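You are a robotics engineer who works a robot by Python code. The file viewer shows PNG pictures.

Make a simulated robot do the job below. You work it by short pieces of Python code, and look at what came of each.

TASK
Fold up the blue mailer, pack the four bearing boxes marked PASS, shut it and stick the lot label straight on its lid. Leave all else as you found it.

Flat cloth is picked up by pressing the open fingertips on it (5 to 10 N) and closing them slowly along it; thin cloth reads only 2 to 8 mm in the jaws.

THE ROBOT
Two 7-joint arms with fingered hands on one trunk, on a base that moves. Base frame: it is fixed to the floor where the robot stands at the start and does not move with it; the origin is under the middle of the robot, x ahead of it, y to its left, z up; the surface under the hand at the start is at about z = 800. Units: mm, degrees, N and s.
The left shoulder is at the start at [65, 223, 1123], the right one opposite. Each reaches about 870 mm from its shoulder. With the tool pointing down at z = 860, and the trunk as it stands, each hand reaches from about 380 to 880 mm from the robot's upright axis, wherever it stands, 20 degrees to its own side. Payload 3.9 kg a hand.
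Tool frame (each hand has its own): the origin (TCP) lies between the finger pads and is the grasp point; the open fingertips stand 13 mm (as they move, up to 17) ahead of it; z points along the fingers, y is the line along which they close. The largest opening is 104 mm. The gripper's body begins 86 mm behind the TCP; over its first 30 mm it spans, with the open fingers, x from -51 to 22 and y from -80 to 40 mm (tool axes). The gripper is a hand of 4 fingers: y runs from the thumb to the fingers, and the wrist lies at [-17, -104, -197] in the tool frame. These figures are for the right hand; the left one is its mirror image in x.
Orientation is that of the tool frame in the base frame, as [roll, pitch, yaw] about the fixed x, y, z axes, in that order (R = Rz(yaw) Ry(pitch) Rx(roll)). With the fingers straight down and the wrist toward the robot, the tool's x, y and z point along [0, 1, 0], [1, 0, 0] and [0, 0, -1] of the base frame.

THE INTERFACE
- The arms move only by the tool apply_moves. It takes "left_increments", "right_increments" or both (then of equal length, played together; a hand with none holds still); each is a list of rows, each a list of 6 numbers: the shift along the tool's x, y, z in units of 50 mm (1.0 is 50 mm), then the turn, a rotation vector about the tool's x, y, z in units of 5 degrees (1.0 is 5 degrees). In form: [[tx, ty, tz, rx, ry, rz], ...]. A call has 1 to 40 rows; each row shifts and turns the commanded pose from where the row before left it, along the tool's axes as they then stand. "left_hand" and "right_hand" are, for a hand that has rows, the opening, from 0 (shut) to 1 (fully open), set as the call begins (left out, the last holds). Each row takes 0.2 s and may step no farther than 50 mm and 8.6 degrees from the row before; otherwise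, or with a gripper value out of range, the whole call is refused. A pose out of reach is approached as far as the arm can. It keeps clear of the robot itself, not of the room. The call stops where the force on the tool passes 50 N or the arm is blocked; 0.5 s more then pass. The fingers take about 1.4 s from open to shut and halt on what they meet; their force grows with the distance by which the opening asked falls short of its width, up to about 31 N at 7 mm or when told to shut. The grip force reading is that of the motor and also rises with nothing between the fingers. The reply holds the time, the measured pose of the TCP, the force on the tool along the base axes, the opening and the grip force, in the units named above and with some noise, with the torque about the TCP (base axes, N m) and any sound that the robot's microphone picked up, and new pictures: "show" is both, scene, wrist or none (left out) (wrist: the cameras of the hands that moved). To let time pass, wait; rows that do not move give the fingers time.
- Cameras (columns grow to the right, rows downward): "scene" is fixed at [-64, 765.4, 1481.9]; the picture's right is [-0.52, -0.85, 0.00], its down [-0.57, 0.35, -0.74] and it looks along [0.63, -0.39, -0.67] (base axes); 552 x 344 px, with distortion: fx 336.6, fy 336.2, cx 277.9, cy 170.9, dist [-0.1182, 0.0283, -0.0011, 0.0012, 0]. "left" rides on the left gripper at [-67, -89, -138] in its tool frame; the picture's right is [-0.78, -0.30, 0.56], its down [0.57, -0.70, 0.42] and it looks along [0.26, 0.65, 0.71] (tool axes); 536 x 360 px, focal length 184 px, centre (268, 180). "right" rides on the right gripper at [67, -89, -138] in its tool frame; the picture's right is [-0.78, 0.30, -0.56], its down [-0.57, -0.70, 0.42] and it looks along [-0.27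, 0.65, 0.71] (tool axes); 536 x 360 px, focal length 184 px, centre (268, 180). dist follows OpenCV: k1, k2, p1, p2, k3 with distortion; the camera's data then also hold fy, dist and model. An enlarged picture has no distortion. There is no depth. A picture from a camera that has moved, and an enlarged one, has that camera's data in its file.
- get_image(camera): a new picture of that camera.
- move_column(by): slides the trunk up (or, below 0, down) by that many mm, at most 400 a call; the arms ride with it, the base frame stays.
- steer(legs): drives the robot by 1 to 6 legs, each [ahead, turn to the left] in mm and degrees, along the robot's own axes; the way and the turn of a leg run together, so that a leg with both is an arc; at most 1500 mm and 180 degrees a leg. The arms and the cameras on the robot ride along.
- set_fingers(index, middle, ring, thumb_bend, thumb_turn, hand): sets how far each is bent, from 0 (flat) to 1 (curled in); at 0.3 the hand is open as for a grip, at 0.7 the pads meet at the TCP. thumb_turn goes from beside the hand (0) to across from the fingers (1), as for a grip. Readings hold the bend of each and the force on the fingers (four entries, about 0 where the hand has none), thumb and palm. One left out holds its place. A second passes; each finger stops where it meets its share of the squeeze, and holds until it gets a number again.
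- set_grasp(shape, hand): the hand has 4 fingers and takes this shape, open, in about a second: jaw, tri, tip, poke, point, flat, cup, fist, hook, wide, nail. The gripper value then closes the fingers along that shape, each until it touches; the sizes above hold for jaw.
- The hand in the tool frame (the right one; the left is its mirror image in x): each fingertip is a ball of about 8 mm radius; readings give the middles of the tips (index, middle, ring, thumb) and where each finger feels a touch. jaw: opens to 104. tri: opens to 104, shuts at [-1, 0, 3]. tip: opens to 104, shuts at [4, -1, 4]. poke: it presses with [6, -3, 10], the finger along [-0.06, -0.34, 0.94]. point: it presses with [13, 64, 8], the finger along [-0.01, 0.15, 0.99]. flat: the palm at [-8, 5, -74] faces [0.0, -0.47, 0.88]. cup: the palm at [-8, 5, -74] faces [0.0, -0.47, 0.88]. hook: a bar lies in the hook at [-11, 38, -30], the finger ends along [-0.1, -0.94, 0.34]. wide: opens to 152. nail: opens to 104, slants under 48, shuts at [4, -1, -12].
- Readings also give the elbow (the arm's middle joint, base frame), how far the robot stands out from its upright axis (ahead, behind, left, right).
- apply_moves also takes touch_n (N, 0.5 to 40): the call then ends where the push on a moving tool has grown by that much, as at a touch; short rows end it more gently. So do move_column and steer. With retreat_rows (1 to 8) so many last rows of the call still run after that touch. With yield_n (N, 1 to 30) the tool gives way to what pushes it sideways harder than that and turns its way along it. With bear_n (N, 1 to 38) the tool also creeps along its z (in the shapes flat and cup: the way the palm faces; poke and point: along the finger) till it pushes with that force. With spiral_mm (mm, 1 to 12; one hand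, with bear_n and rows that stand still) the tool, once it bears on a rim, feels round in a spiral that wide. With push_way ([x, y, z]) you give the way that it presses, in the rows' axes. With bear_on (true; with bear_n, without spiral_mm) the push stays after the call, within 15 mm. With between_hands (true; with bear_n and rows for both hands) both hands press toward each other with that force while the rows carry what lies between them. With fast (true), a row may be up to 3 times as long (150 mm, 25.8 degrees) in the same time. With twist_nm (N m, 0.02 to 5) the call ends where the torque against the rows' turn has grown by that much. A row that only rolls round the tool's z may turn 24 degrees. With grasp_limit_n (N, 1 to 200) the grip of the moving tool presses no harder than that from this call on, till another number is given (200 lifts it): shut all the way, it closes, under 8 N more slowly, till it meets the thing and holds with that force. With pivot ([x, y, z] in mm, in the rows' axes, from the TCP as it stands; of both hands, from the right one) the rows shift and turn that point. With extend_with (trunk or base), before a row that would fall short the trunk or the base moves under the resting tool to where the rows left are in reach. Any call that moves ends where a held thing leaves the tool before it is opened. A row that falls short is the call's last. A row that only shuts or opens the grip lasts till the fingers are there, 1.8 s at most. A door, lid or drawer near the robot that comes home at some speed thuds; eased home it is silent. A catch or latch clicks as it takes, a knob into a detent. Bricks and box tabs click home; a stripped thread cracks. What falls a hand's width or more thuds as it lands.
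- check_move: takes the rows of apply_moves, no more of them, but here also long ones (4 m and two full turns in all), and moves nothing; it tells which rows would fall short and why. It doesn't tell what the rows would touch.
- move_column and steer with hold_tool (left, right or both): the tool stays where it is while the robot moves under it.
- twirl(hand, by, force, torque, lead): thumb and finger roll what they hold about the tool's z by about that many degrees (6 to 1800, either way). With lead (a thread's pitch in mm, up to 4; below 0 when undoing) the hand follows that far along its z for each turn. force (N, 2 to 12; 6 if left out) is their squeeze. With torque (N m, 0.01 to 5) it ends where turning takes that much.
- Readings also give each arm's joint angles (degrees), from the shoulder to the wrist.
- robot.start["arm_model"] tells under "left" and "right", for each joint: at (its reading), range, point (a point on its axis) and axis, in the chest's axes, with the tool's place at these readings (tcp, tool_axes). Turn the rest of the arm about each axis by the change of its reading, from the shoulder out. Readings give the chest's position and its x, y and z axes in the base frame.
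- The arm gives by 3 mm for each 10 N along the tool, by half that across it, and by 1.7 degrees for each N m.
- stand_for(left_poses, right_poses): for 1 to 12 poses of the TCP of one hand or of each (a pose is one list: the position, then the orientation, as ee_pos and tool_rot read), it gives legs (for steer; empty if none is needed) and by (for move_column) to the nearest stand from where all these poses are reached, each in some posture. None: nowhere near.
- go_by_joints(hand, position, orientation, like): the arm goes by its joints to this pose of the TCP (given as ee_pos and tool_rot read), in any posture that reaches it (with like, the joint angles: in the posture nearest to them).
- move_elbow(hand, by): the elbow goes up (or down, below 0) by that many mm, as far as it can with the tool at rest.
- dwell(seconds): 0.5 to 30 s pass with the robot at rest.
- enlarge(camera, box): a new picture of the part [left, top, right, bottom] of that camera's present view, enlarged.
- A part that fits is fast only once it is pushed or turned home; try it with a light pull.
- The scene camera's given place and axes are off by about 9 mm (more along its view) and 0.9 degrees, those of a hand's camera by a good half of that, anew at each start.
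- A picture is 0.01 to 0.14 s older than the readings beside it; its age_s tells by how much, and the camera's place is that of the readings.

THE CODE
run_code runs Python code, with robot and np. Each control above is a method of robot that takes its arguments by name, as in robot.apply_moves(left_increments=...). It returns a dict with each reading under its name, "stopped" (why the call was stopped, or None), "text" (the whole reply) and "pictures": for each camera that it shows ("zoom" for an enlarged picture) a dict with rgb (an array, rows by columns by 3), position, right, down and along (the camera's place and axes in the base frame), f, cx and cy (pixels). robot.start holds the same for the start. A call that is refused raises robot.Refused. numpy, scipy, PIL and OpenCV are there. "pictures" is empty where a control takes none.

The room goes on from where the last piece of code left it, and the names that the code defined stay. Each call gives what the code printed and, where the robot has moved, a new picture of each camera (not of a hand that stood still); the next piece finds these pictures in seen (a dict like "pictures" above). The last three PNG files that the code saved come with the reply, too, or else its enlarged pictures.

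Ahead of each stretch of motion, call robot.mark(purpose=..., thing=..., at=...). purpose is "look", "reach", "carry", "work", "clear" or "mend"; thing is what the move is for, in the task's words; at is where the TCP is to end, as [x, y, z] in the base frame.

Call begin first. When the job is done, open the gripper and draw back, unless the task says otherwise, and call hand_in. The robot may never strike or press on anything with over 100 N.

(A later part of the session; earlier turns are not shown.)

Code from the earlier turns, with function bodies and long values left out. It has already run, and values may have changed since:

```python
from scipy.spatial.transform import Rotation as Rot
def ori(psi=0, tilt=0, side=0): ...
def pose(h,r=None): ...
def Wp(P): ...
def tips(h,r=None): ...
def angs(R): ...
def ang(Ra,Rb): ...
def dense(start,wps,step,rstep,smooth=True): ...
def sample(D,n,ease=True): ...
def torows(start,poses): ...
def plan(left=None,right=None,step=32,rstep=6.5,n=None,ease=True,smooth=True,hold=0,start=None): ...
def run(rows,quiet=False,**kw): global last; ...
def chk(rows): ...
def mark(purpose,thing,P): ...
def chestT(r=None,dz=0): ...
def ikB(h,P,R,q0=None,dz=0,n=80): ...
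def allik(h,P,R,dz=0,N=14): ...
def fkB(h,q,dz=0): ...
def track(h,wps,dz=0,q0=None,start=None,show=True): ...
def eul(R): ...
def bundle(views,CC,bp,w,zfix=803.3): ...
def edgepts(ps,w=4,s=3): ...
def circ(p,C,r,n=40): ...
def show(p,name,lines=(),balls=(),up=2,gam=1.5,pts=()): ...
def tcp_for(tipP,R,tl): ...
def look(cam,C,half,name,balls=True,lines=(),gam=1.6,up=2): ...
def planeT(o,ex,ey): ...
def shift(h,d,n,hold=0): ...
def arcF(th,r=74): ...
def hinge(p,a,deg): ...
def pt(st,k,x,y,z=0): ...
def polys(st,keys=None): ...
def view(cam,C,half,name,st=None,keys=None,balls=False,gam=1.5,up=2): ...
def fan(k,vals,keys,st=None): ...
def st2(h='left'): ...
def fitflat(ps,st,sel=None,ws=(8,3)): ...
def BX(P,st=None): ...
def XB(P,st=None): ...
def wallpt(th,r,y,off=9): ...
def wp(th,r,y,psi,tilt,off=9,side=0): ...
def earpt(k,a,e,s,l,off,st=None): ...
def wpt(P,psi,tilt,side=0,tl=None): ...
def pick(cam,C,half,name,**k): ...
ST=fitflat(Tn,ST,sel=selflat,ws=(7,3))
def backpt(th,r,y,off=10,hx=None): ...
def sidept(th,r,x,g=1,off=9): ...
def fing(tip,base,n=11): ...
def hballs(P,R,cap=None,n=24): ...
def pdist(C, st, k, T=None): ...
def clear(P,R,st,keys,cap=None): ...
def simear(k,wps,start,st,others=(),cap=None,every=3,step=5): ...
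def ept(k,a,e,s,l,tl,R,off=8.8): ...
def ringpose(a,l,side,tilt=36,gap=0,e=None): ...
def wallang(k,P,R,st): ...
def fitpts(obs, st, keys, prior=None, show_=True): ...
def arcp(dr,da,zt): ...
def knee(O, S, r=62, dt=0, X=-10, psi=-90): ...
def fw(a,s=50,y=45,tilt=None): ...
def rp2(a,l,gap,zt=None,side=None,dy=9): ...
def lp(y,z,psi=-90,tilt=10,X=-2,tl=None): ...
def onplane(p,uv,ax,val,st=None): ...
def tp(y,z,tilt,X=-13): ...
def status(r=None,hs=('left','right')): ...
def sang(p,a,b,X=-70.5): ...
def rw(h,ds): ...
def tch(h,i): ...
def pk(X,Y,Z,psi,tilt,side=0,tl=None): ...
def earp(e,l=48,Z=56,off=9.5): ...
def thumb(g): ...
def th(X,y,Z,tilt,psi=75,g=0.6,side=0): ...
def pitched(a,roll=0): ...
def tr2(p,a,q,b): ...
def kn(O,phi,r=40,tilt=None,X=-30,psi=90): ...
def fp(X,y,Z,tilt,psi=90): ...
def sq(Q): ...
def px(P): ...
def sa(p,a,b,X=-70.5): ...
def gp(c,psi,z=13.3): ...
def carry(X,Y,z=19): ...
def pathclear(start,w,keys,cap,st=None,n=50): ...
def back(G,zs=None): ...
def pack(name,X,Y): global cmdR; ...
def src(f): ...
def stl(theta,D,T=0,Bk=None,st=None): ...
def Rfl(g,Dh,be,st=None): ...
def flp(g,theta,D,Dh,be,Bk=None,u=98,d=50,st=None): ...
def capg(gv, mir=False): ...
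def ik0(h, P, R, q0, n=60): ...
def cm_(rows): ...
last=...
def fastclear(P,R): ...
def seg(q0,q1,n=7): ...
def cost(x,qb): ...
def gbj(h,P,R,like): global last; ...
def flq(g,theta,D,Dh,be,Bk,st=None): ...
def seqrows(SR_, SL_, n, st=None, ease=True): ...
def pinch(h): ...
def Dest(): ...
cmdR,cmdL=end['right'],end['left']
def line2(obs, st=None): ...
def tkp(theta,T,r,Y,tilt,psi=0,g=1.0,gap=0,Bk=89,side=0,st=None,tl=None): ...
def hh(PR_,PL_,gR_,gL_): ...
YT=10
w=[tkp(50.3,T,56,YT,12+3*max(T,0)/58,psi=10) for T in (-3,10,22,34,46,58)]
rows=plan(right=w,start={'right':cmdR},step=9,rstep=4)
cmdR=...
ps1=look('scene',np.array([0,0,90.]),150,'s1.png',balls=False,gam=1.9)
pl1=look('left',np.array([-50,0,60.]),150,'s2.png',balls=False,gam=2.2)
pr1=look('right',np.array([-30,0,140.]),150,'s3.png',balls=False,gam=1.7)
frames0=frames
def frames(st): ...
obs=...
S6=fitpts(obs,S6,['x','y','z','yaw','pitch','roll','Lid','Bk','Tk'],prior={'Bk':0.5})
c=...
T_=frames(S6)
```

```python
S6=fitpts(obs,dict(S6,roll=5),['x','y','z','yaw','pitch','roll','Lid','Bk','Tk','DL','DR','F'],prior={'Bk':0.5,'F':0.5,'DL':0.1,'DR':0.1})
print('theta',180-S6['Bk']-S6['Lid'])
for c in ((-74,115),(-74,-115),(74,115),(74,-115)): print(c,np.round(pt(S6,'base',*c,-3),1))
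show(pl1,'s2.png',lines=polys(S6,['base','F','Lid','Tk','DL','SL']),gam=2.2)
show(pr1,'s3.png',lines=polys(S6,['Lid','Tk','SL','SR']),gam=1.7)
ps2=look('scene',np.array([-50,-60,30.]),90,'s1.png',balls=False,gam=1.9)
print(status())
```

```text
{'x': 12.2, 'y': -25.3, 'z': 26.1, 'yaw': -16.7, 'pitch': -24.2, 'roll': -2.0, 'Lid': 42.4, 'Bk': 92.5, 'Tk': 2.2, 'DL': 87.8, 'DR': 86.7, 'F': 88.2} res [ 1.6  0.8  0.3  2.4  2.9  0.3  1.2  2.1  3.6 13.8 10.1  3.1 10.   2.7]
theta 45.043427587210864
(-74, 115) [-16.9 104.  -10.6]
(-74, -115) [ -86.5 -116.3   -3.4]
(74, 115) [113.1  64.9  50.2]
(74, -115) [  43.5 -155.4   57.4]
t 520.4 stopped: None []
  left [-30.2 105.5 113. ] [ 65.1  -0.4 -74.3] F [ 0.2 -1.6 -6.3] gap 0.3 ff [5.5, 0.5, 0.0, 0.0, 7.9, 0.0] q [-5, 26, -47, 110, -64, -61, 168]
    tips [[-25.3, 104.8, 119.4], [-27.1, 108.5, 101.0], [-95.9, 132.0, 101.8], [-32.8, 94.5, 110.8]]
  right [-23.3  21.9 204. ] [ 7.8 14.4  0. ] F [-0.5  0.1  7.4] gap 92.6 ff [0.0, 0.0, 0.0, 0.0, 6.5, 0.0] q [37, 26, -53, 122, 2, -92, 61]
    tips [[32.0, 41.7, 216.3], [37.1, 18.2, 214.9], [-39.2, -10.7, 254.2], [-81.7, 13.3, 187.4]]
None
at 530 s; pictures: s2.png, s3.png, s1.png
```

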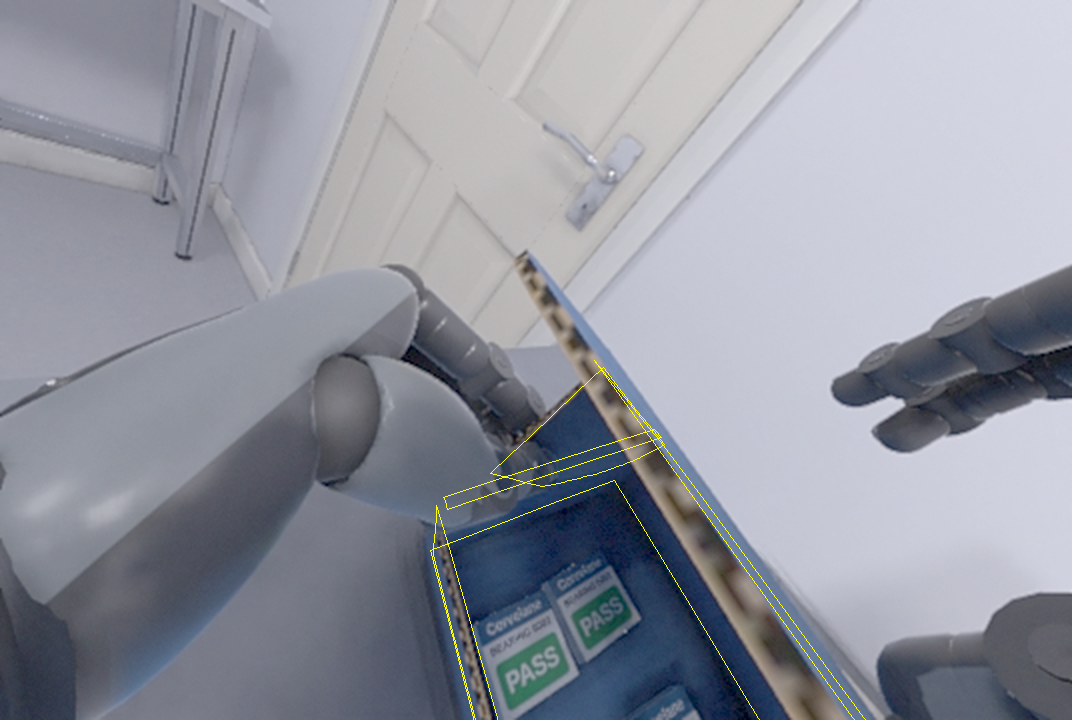

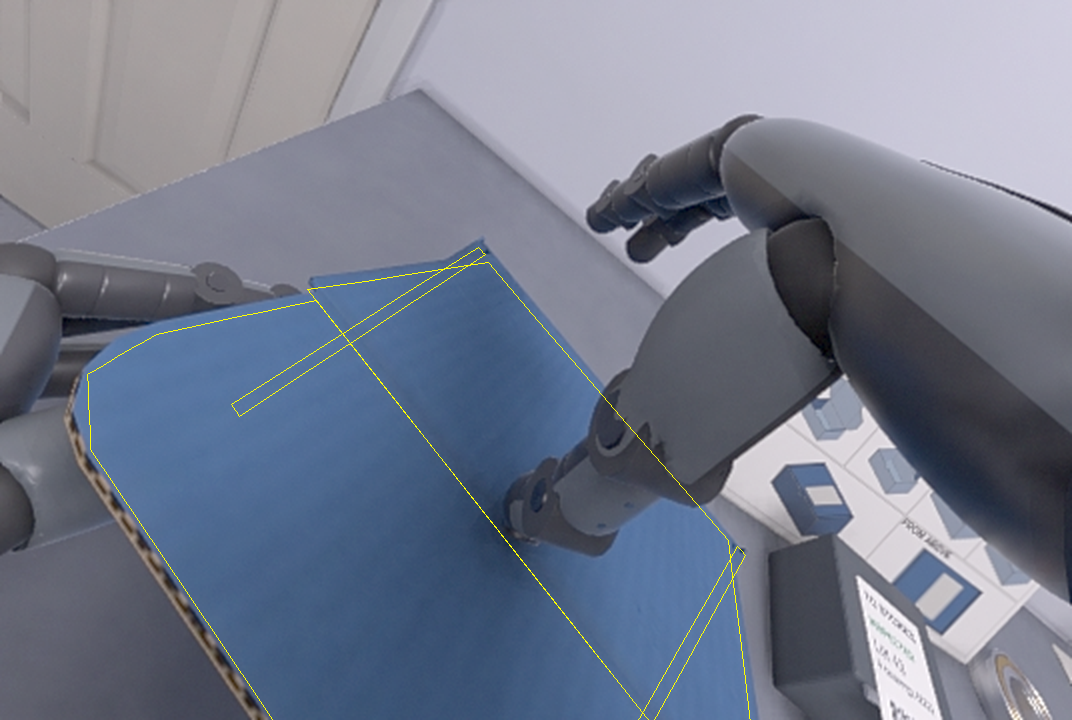

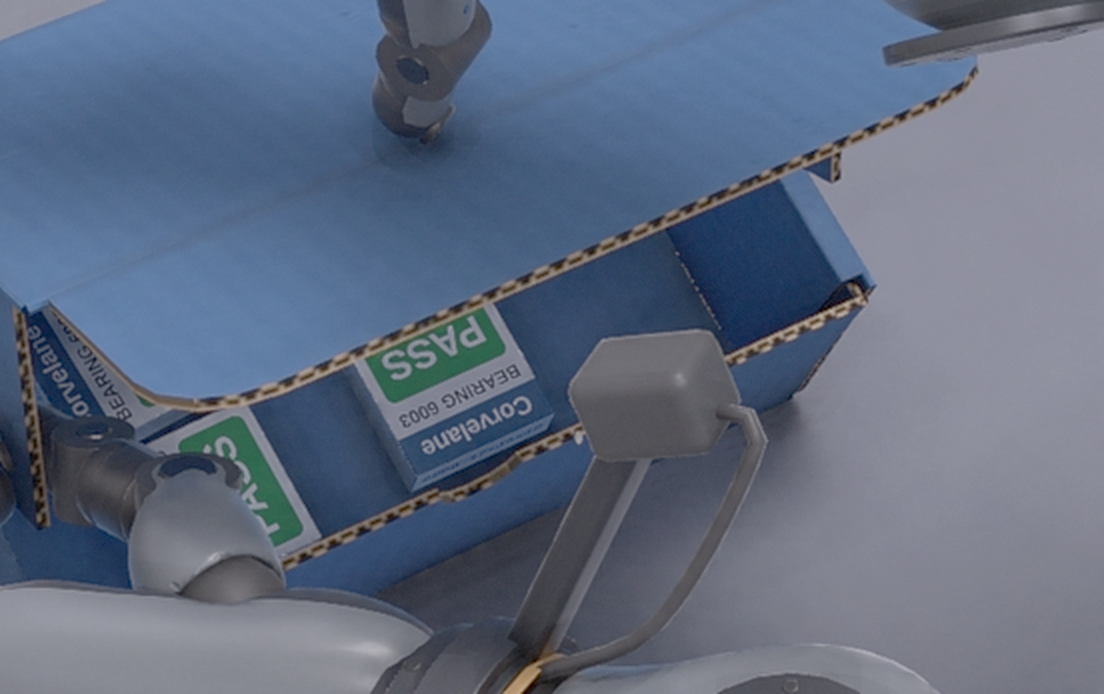

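```python
w=[tkp(50.3,T,56,YT,12+3*max(T,0)/58,psi=10) for T in (46,34,22,10)]+[tkp(50.3,0,56,YT,12,psi=10,gap=4),tkp(50.3,-3,56,YT+10,12,psi=10,gap=14)]
rows=plan(right=w,start={'right':cmdR},step=7,rstep=4); c=cm_(rows); print(len(rows['right_increments']),c)
mark('mend','blue mailer, tipped forward',w[-1][0])
run(rows); cmdR=w[-1]; status(hs=['left'])
pR=view('right',pt(ST,'Tk',320,0),130,'s2.png',st=ST,keys=['Lid','Tk','F','SR'],balls=True,gam=1.7)
pL=view('left',cmdL[0]+np.array([0,-60,40.]),170,'s3.png',st=ST,keys=['Lid','DL','Tk','DR','F'],gam=1.9)
p=view('scene',np.array([0,0,120.]),190,'s1.png',st=ST,keys=['F','Lid','DL','DR','Tk','OL'],balls=True)
```

```text
12 every row is in reach
t 535.8 stopped: None []
  right [ 20.5  29.6 255.4] [ 7.8 12.1 -0.2] F [0.5 0.4 0.3] gap 93.6 ff [0.0, 0.0, 0.0, 0.0, 0.0, 0.1] q [47, 22, -46, 113, 12, -95, 56]
    tips [[76.4, 49.5, 265.3], [81.3, 26.0, 263.9], [6.6, -2.5, 306.5], [-38.5, 20.9, 241.1]]
t 535.8 stopped: None []
  left [-30.7 105.7 114.3] [ 65.1  -0.4 -74.3] F [ 1.1 -1.   1.4] gap 0.3 ff [4.4, 2.6, 0.1, 0.1, 7.7, 0.0] q [-5, 26, -47, 110, -64, -61, 167]
    tips [[-23.6, 106.7, 120.0], [-27.6, 108.8, 102.3], [-96.4, 132.3, 103.1], [-33.5, 96.1, 113.4]]
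at 539 s; pictures: scene, right, s2.png, s3.png, s1.png
```

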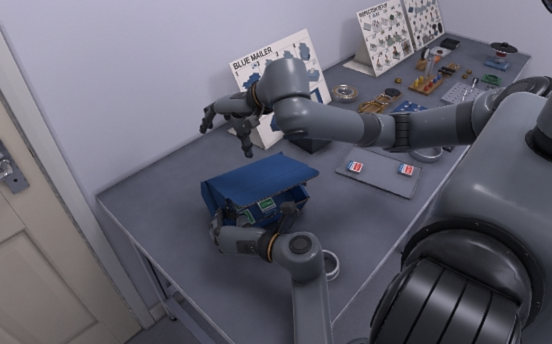

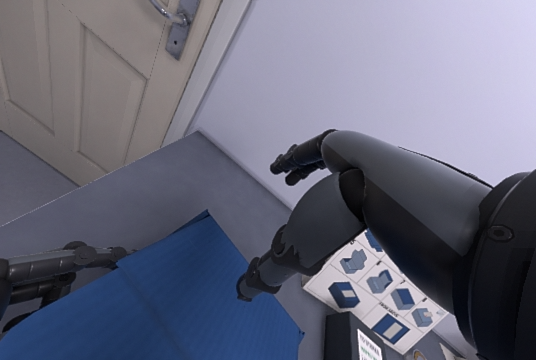

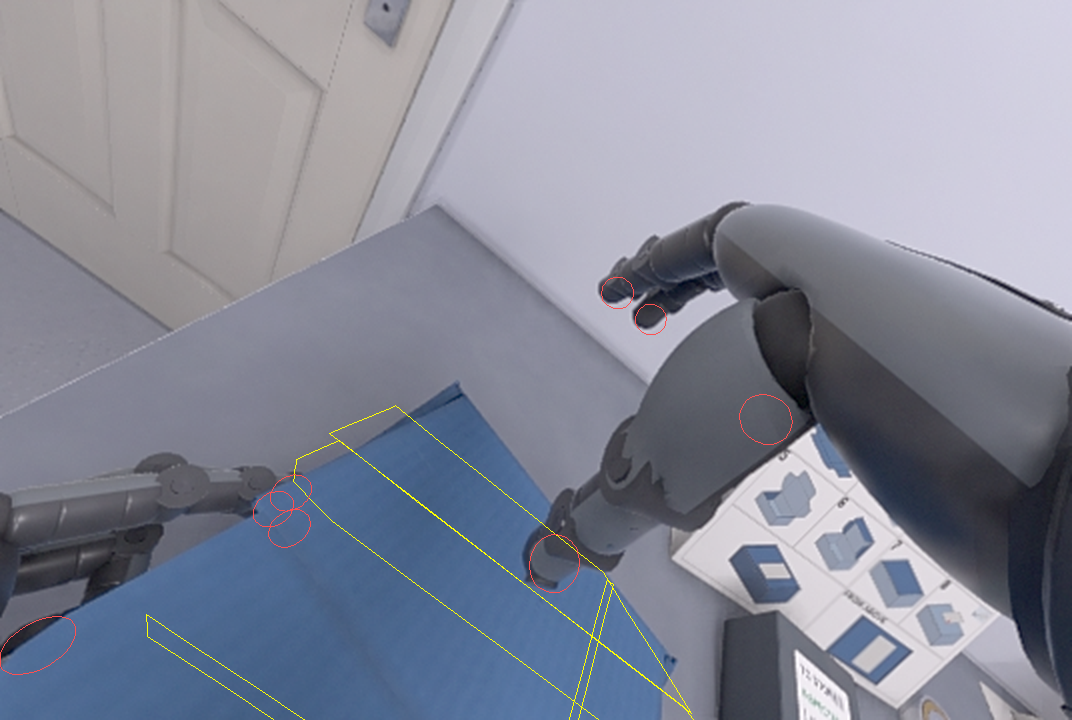

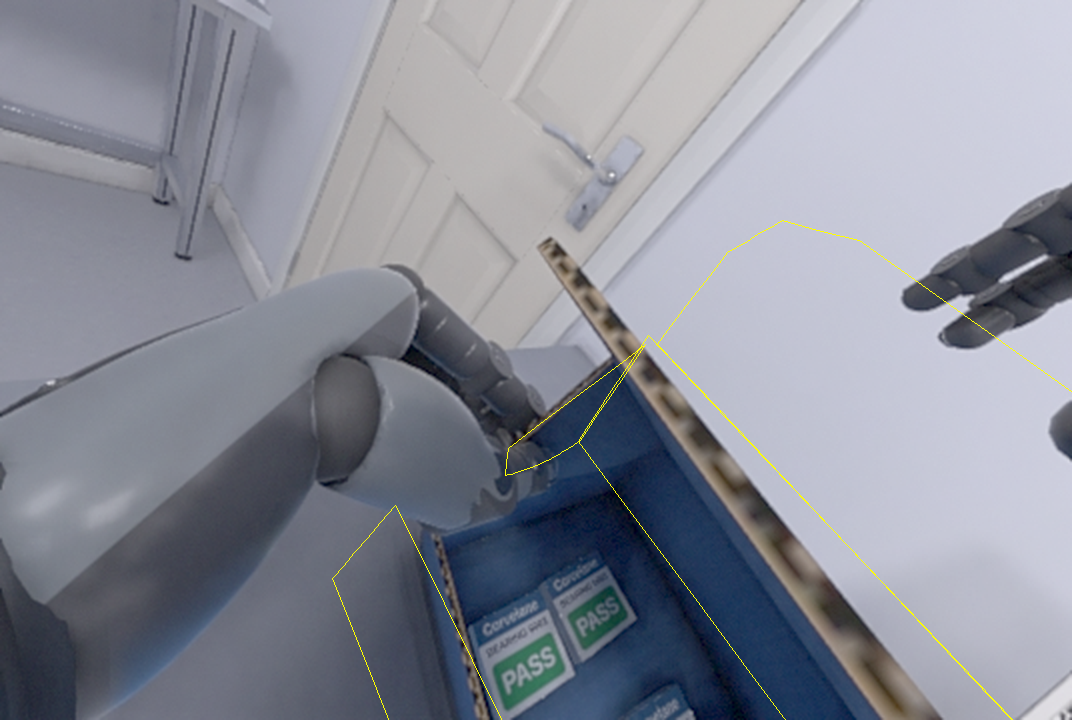

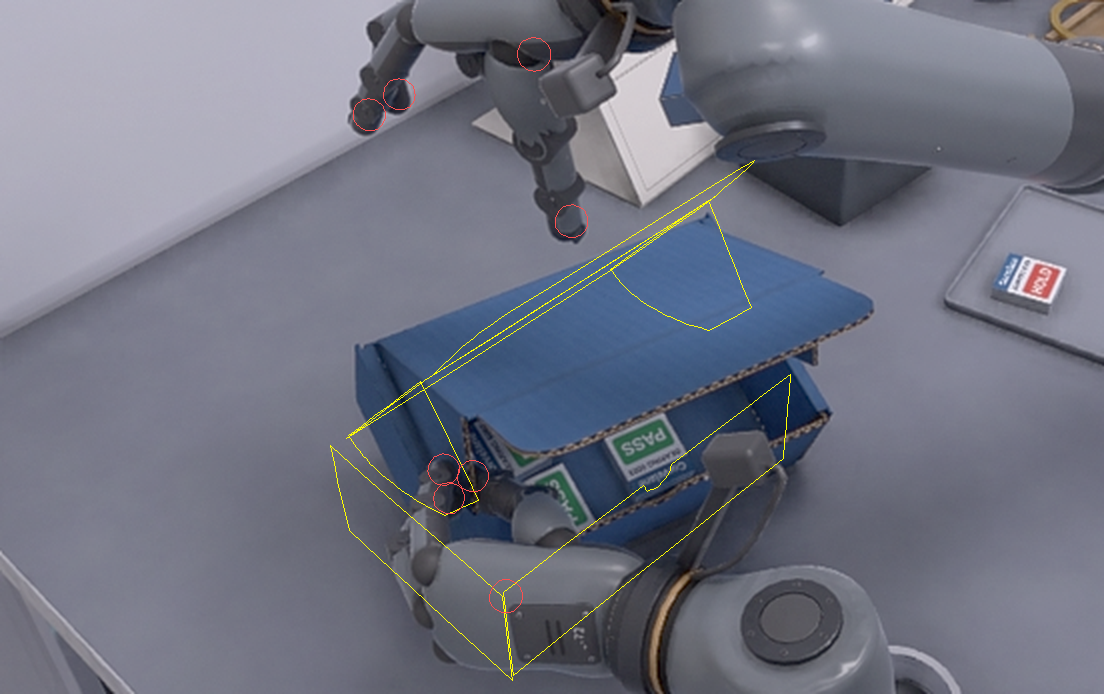

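```python
obs=[(p,(379,344),'Lid',(146.5,103.5,-2)),(p,(355,346),'OL',(74.5,189.5,-2)),(p,(356,400),'OL',(74.5,115,-2)),(p,(468,417),'Lid',(287.5,103.5,-2)),(p,(829,413),'F',(-147,-112)),(p,(816,364),'DR',(258,-169)),(p,(824,272),'Lid',(287.5,-103.5,-2)),(p,(708,214),'OR',(74.5,-189.5,-2)),
 (pR,(457,381),'OL',(74.5,189.5,-2)),(pR,(255,513),'Lid',(287.5,103.5,-2)),(pR,(675,657),'OR',(74.5,-189.5,-2)),(p,(540,455),'Tk',(355,80))]
S6=fitpts(obs,dict(S6,DL=88,F=89),['x','y','z','yaw','pitch','roll','Lid','Bk','Tk','DR'],prior={'Bk':0.5,'DR':0.1})
print('theta',180-S6['Bk']-S6['Lid'])
cs_=[pt(S6,'base',*c,-3) for c in ((-76,115),(-76,-115),(76,115),(76,-115))]; print(np.round(cs_,1))
A_,B_=cs_[0].copy(),cs_[1].copy(); A_[2]=B_[2]=-3; ax=(A_-B_)/np.linalg.norm(A_-B_)
Pp_=pinch('left'); print('pinch',np.round(Pp_,1))
angp=-S6['pitch']
wl_=[]
for f_ in np.linspace(0,1,6)[1:]:
    Rr_=Rot.from_rotvec(ax*np.radians(angp*f_)).as_matrix(); Rh=Rot.from_rotvec(ax*np.radians(angp*f_*0.6)).as_matrix()
    Pn=A_+Rr_@(Pp_-A_); wl_.append((Pn+Rh@(cmdL[0]-Pp_)+np.array([0,0,-1.0*f_]),Rh@cmdL[1]))
print([np.round(a[0],1).tolist() for a in wl_],angs(wl_[-1][1])); track('left',wl_)
cen=A_+Rr_@(pt(S6,'base',0,0,0)-A_); SF=dict(S6,x=cen[0],y=cen[1],z=0,pitch=0,roll=0); print(np.round(cen,1),np.round(pt(SF,'Tk',355,30),1))
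wr_=[(cmdR[0]+np.array([30,-5,30.]),cmdR[1])]
print(clear(*wr_[0],SF,['Lid','Tk'],cap=capg(1)),clear(*wl_[-1],SF,['F','SL','Tk'],cap=capg(0,True)),hh(wr_[0],wl_[-1],1,0))
```

```text
{'x': 6.6, 'y': -19.5, 'z': 27.5, 'yaw': -16.6, 'pitch': -21.2, 'roll': -0.2, 'Lid': 42.7, 'Bk': 92.9, 'Tk': 4.3, 'DR': 87.0} res [ 0.2  0.4  2.1  0.4  1.8  1.6  1.6  1.3  1.5  2.8  4.9 15. ]
theta 44.45165120225205
[[ -27.5  111.2   -3.3]
 [ -93.7 -110.2   -2.5]
 [ 109.    70.6   51.9]
 [  42.8 -150.9   52.8]]
pinch [-29.3 101.8 113.4]
[[-25.1, 104.2, 114.3], [-16.8, 101.7, 113.3], [-8.6, 99.3, 111.6], [-0.6, 96.9, 109.4], [7.3, 94.5, 106.5]] [ 68.4  -4.  -61.4]
left end q [-8, 2, -34, 106, -56, -55, 133] worst margin 16 err 0.1 elbow [-504.  221.  120.]
[ 12.6 -21.3   0.1] [-59.1  31.5 215.4]
{'Lid': (88.4, 't0', [288, 33]), 'Tk': (66.8, 't0', [348, 33])} {'F': (25.2, 'r11', [-147, 112]), 'SL': (11.9, 'm0', [-39, 190]), 'Tk': (37.7, 'cam0', [355, 39])} (86, 't4', 'cam0')
at 539 s; pictures: none, as the robot has not moved
```

```python
c=clear(*cmdR,SF,['Lid','Tk'],cap=capg(1)); print(c)
rows=plan(left=wl_,start={'left':cmdL},step=4.5,rstep=3); print(len(rows['left_increments']),cm_(rows))
if min(v[0] for v in c.values())>10:
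    mark('mend','blue mailer, tipped forward',wl_[-1][0])
    run(rows); cmdL=wl_[-1]
    pR=view('right',pt(SF,'Tk',300,0),150,'s2.png',st=SF,keys=['Lid','Tk','F','SR','SL'],balls=True,gam=1.7)
    pL=view('left',cmdL[0]+np.array([-20,-60,10.]),170,'s3.png',st=SF,keys=['Lid','DL','Tk','DR','F'],gam=1.9)
    p=view('scene',np.array([10,-10,110.]),190,'s1.png',st=SF,keys=['F','Lid','DL','DR','Tk','OL'],balls=True)
```

```text
{'Lid': (64.1, 't0', [288, 29]), 'Tk': (24.4, 't0', [352, 29])}
11 every row is in reach
t 543.3 stopped: None []
  left [  9.8  93.5 106.5] [ 68.4  -3.9 -61.6] F [ 1.8 -0.6  0.8] gap 0.3 ff [3.9, 3.2, 0.0, 0.0, 7.7, 0.0] q [2, 19, -44, 108, -46, -68, 146]
    tips [[17.9, 94.9, 110.6], [8.9, 98.4, 95.9], [-56.6, 120.2, 111.2], [8.1, 84.6, 105.8]]
at 546 s; pictures: scene, left, s2.png, s3.png, s1.png
```

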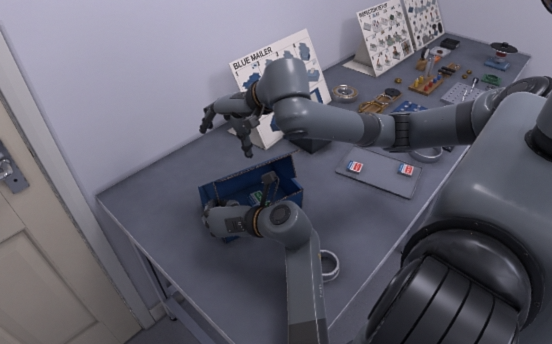

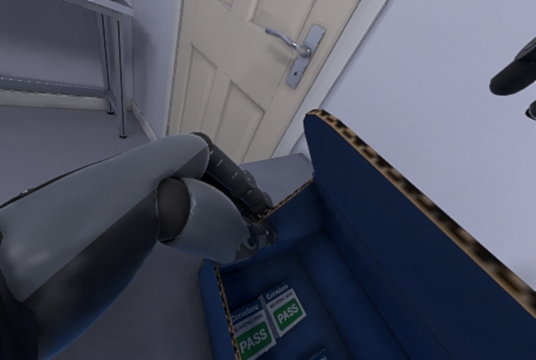

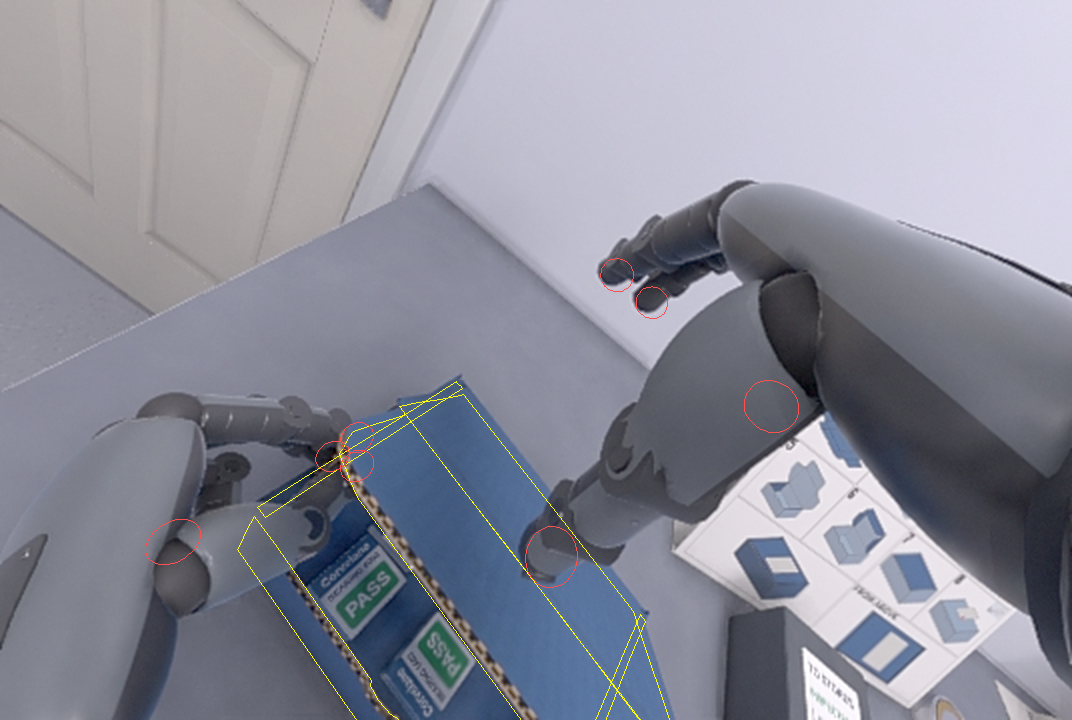

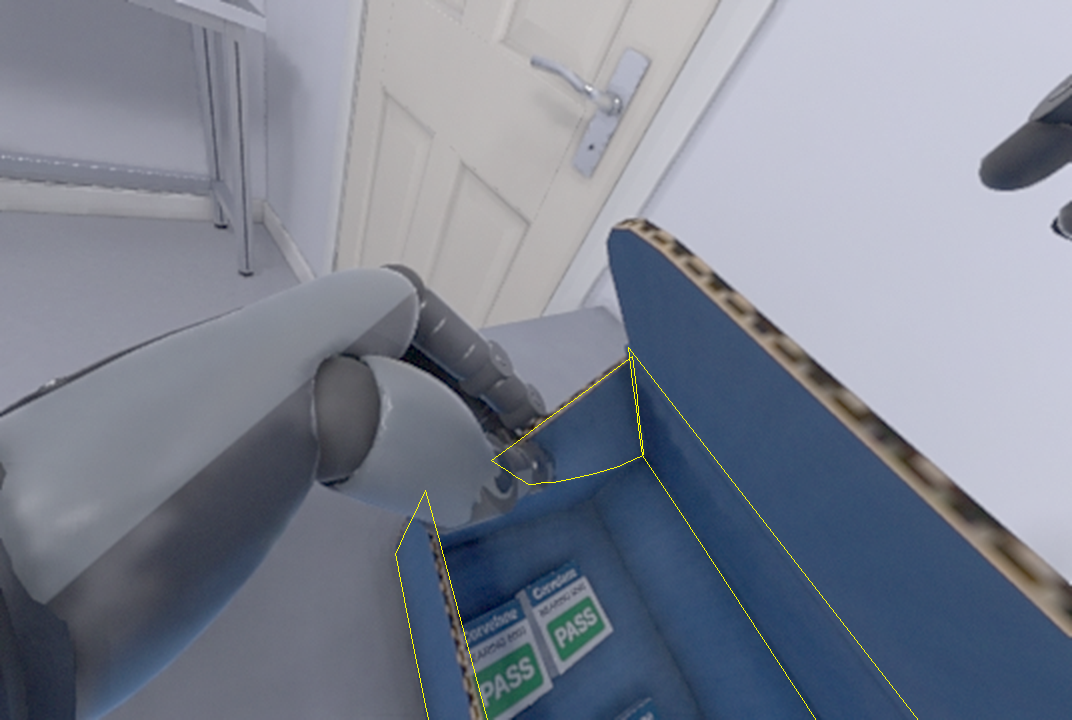

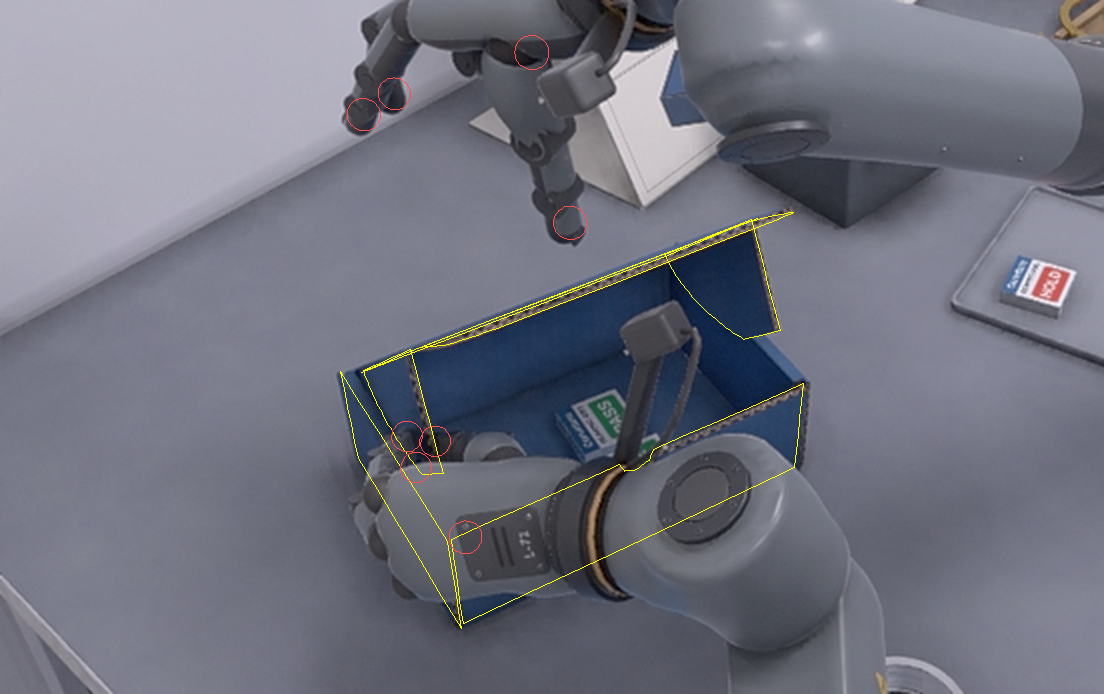

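```python
ST=dict(SF); Pp_=pinch('left'); ctr=BX([0,-105,0]); wl_=[]
for a in (5,10,15):
    Rz_=Rot.from_euler('z',a,degrees=True).as_matrix(); Rh=Rot.from_euler('z',a*0.5,degrees=True).as_matrix()
    Pn=ctr+Rz_@(Pp_-ctr)+np.array([0,a*0.3,a*0.1]); wl_.append((Pn+Rh@(cmdL[0]-Pp_),Rh@cmdL[1]))
print([np.round(a[0],1).tolist() for a in wl_]); track('left',wl_)
rows=plan(left=wl_,start={'left':cmdL},step=8,rstep=3); c=cm_(rows); print(len(rows['left_increments']),c, hh(cmdR,wl_[-1],1,0))
if c.startswith('every'):
    mark('mend','blue mailer, turned on the table',wl_[-1][0])
    run(rows); cmdL=wl_[-1]
    cen=ctr+Rz_@(BX([0,0,0])-ctr)+np.array([0,4.5,0]); SF=dict(ST,x=cen[0],y=cen[1],yaw=ST['yaw']+15)
    pR=view('right',pt(SF,'Tk',300,0),150,'s2.png',st=SF,keys=['Lid','Tk','F','SR','SL'],balls=True,gam=1.7)
    pL=view('left',cmdL[0]+np.array([-20,-60,10.]),170,'s3.png',st=SF,keys=['Lid','DL','DR','F'],gam=1.9)
    p=view('scene',np.array([10,-10,110.]),190,'s1.png',st=SF,keys=['F','Lid','DL','DR','Tk','OL'],balls=True)
```

```text
[[-11.5, 97.5, 107.0], [-30.4, 98.9, 107.5], [-49.2, 98.6, 108.0]]
left end q [-15, 5, -41, 112, -65, -65, 142] worst margin 28 err 0.1 elbow [-540.  230.  124.]
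9 every row is in reach (87, 't7', 'cam0')
t 550.8 stopped: None []
  left [-46.4  98.5 107.5] [ 76.1  -4.  -61.5] F [1.8 1.3 0.2] gap 0.3 ff [5.6, 3.4, 0.0, 0.0, 7.8, 0.1] q [-4, 17, -48, 112, -56, -76, 150]
    tips [[-36.9, 102.0, 110.6], [-46.3, 103.3, 95.3], [-115.7, 116.1, 112.3], [-47.6, 89.0, 107.0]]
at 553 s; pictures: scene, left, s2.png, s3.png, s1.png
```

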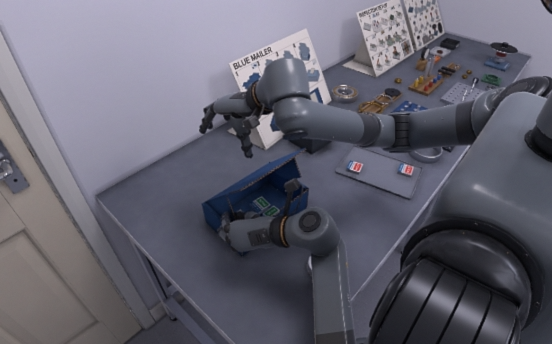

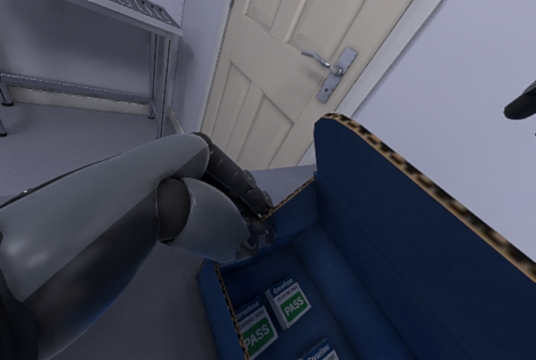

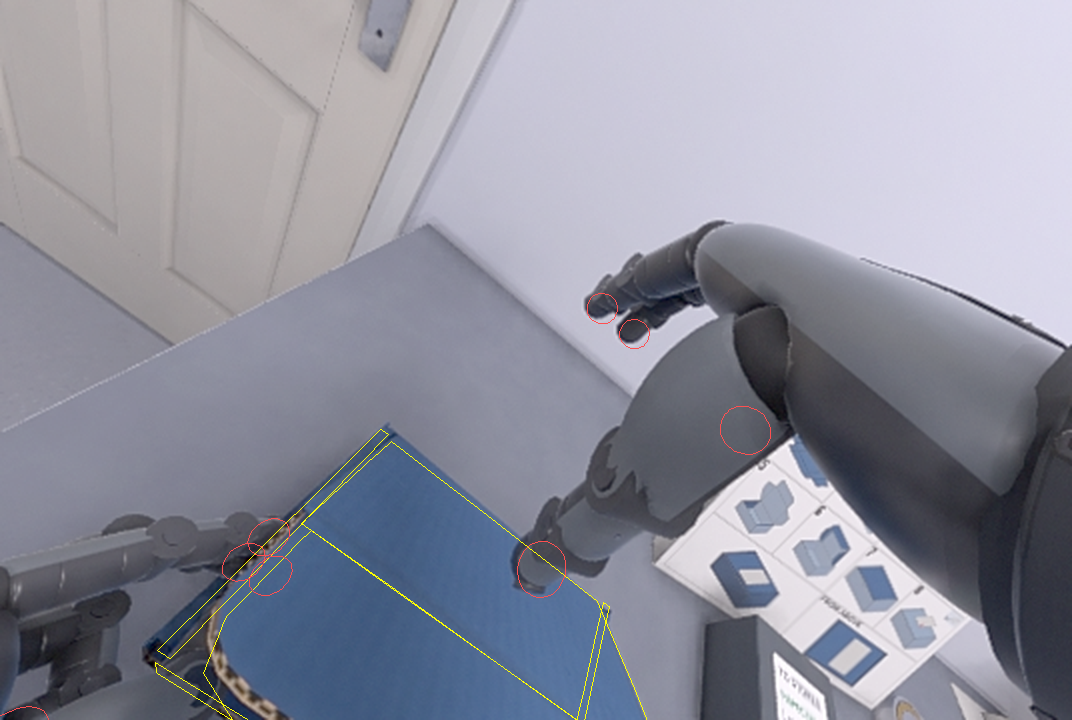

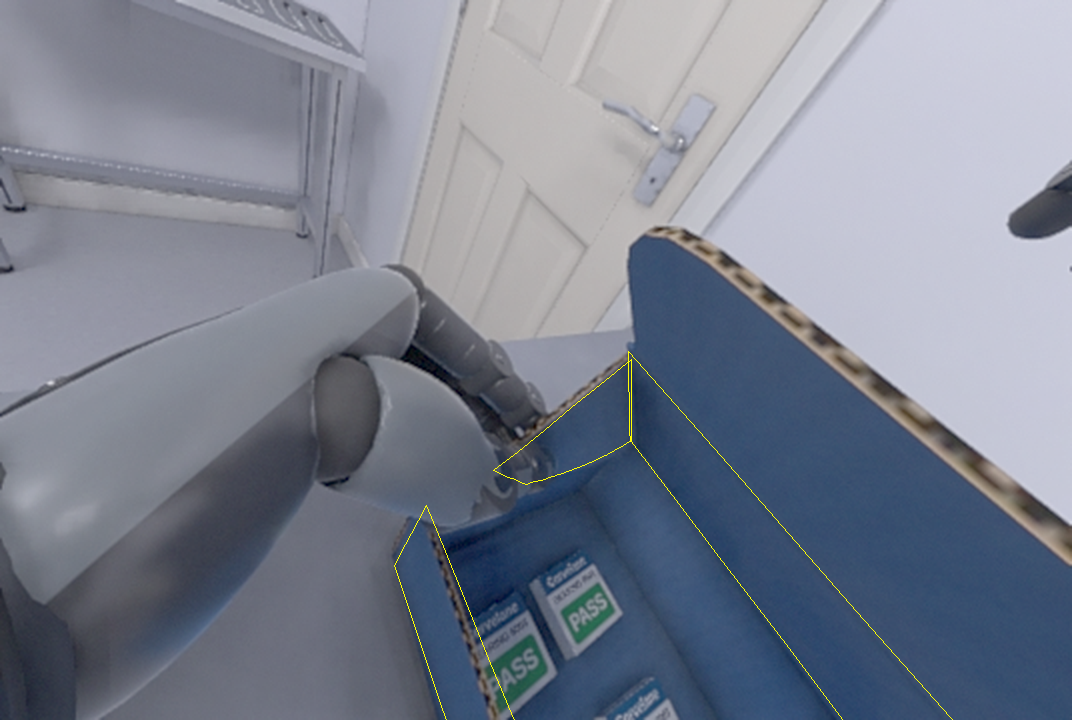

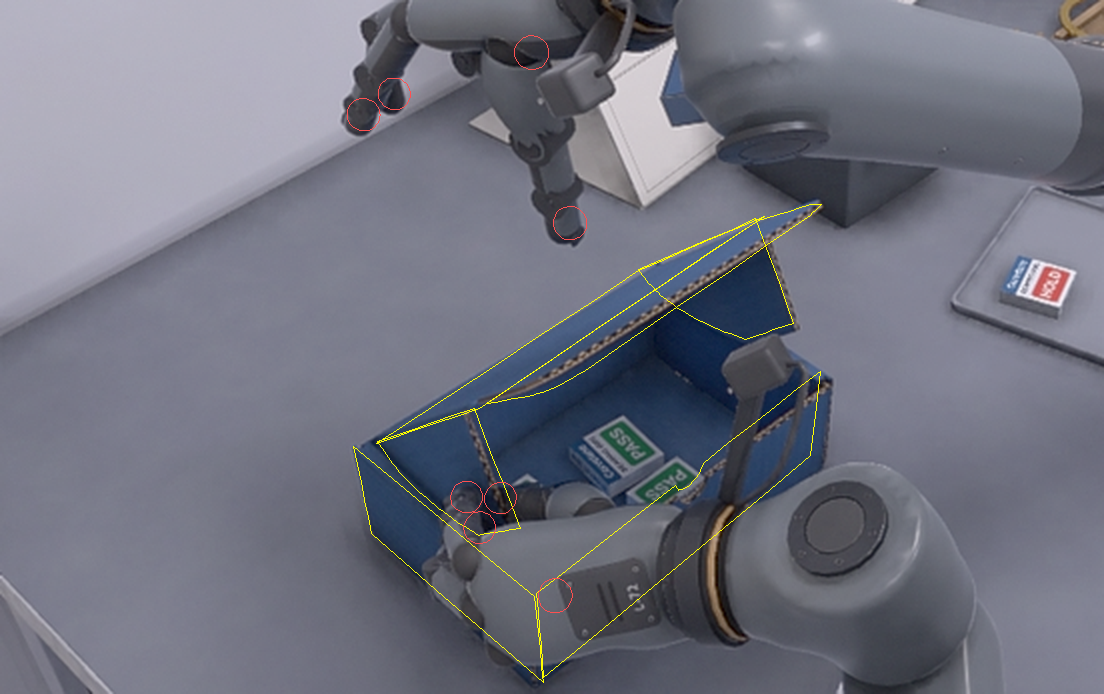

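```python
obs=[(p,(354,447),'OL',(74.5,189.5,-2)),(p,(370,535),'OL',(74.5,115,-2)),(p,(829,383),'F',(-147,-112)),(p,(797,328),'DR',(258,-169)),(p,(467,410),'Lid',(287.5,103.5,-2)),(p,(640,268),'Lid',(146.5,-103.5,-2)),
 (pR,(387,424),'OL',(74.5,189.5,-2)),(pR,(143,649),'OL',(-74.5,189.5,-2)),(pR,(299,511),'Lid',(287.5,103.5,-2)),(pR,(609,606),'OR',(74.5,-189.5,-2)),(pL,(629,353),'DL',(281,103.5))]
ST=fitpts(obs,dict(SF,Bk=90,Lid=45),['x','y','yaw','Lid','Bk','DR'],prior={'Bk':0.5,'DR':0.1})
print('theta',180-ST['Bk']-ST['Lid'])
tt=line2([(pL,(860,360)),(pL,(1040,522)),(p,(600,346)),(p,(720,268)),(pR,(275,712))]); print(tt,XB(pt(ST,'Tk',355,0,-0.75)),XB(pt(ST,'Tk',287.5,0,-0.75)))
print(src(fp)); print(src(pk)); print(last['left_fingertips'])
```

```text
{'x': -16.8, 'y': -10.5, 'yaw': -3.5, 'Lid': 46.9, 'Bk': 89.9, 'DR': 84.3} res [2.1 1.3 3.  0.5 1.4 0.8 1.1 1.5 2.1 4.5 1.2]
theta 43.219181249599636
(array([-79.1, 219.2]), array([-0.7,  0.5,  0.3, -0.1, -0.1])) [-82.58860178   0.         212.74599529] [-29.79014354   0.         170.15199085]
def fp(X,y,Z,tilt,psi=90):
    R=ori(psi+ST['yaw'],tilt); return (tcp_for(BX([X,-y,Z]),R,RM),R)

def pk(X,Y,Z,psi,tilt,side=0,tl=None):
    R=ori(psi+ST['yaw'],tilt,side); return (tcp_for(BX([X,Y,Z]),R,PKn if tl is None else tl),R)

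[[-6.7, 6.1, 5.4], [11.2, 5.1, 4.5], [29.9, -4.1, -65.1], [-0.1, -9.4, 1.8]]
at 553 s; pictures: none, as the robot has not moved
```

```python
ST.update(Lid=45.6,Tk=1.5,DL=87,DR=86)
GH=0.35
FTl=np.array([1.0,8+51*GH,4.])   # middle between index and middle tips of the left hand
def hp(X,Y,Z,psi=-86,tilt=38):
    R=ori(psi+ST['yaw'],tilt); return (BX([X,Y,Z])-R@FTl,R)
hold=hp(44,114.5,84); hpre=hp(44,122,100)
allik('left',*hold,N=14)
P0,R0l=cmdL
wl_=[(P0-R0l[:,2]*48+np.array([0,14,4.]),R0l),(np.array([-105,185,150.]),ori(35,22,-52)),(np.array([-30,205,130.]),ori(-40,35,-25)),hpre]
K2=['Lid','Tk','F','SL','OL','DL']
print(pathclear(cmdL,wl_,K2,capg(GH,True),n=70)); print(clear(*hold,ST,K2,cap=capg(GH,True)))
print('lowest',min((lambda C,r,n:(C[:,2]-r).min())(*hballs(*P,capg(GH,True))) for P in sample(dense(cmdL,wl_+[hold],38,6.5),40,False)))
track('left',wl_+[hold])
YT=38
pre=tkp(44.4,1.5,56,YT,12,psi=8,gap=12,Bk=90)
for th_,T,tl_ in ((44,0,12),(44,55,15),(38,90,25),(30,105,32)):
    P=tkp(th_,T,54,YT,tl_,psi=8,Bk=90); print(th_,T,np.round(P[0]),hh(P,hold,1,GH))
rows=plan(left=wl_,right=[pre],start={'left':cmdL,'right':cmdR},step=28,rstep=7); print(len(rows['left_increments']),cm_(rows))
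```

```text
[38, 37, -43, 48, -43, 77, 72] 38 [-285.  363.  242.]
   [32, 29, -11, 68, 107, -84, -82] 31 [-301.  342.  212.]
   [82, -5, 141, 66, 131, 114, 33] 0 [-196.  151.  343.]
{'Lid': (10.4, 'i0', 69), 'Tk': (53.2, 't11', 0), 'F': (37.3, 't0', 0), 'SL': (17.8, 'i0', 69), 'OL': (17.8, 'i0', 69), 'DL': (8.1, 'i0', 69)}
{'Lid': (3.9, 'm1', [169, 104]), 'Tk': (67.5, 'ik1', [288, 99]), 'F': (100.5, 'i3', [-147, 112]), 'SL': (0.9, 'i0', [34, 192]), 'OL': (1.1, 'm0', [54, 190]), 'DL': (0.0, 'i0', [182, 124])}
lowest 44.34265100394451
left end q [44, 45, -64, 52, -22, 71, 65] worst margin 9 err 0.1 elbow [-274.  383.  273.]
44 0 [-17.  36. 230.] (107, 'i0', 'mk4')
44 55 [-40.  37. 187.] (77, 'i0', 'i7')
38 90 [-40.  37. 150.] (60, 'i0', 'i7')
30 105 [-37.  36. 127.] (53, 'i0', 'i7')
25 every row is in reach
at 556 s; pictures: scene
```

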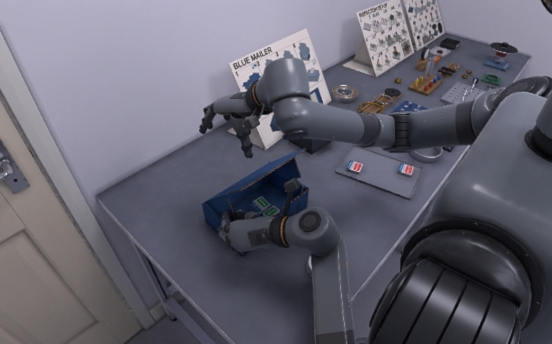

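```python
hpre=hp(44,123,99)
wl_=[(P0-R0l[:,2]*42+np.array([0,16,4.]),R0l),(np.array([-85,175,142.]),ori(32,22,-50)),(np.array([-20,185,120.]),ori(-45,35,-22)),hpre]
c=pathclear(cmdL,wl_,K2,capg(GH,True),n=70); print(c)
rows=plan(left=wl_,start={'left':cmdL},step=28,rstep=7.5); rows['left_increments']=[[0.]*6]*2+rows['left_increments']
a=cm_({'left_increments':rows['left_increments']+torows(hpre,[hold])}); print(len(rows['left_increments']),a)
if a.startswith('every') and min(v[0] for v in c.values())>7:
    mark('reach','left wall of the blue mailer, to hold it down',hpre[0])
    run(rows,left_hand=GH,grasp_limit_n=200); cmdL=hpre
    print(np.round([XB(t) for t in tips('left')],1))
    pR=view('right',pt(ST,'Tk',300,30),150,'s2.png',st=ST,keys=['Lid','Tk','F','SR','SL'],balls=True,gam=1.7)
    pL=view('left',BX([10,110,80]),110,'s3.png',st=ST,keys=['Lid','DL','SL','OL','F'],gam=1.7,balls=True)
    p=view('scene',np.array([-10,20,110.]),190,'s1.png',st=ST,keys=['F','Lid','DL','DR','Tk','OL'],balls=True)
```

```text
{'Lid': (11.5, 'm0', 69), 'Tk': (53.3, 't11', 0), 'F': (37.2, 't0', 0), 'SL': (17.0, 'i0', 69), 'OL': (17.0, 'i0', 69), 'DL': (9.1, 'i0', 69)}
26 every row is in reach
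t 564.8 stopped: None []
  left [ 35.1 132.7  87.3] [-89.8  38.2   0.2] F [-0.2 -0.   0.8] gap 36.4 ff [0.0, 0.1, 0.0, 0.0, 0.0, 0.0] q [36, 34, -30, 47, -55, 82, 76]
    tips [[25.8, 108.8, 101.0], [46.2, 109.2, 100.9], [65.0, 172.1, 125.2], [35.4, 152.3, 67.7]]
[[ 35.1 121.7 101. ]
 [ 55.5 123.3 100.9]
 [ 70.4 187.3 125.2]
 [ 42.1 165.7  67.7]]
at 567 s; pictures: scene, left, s2.png, s3.png, s1.png
```

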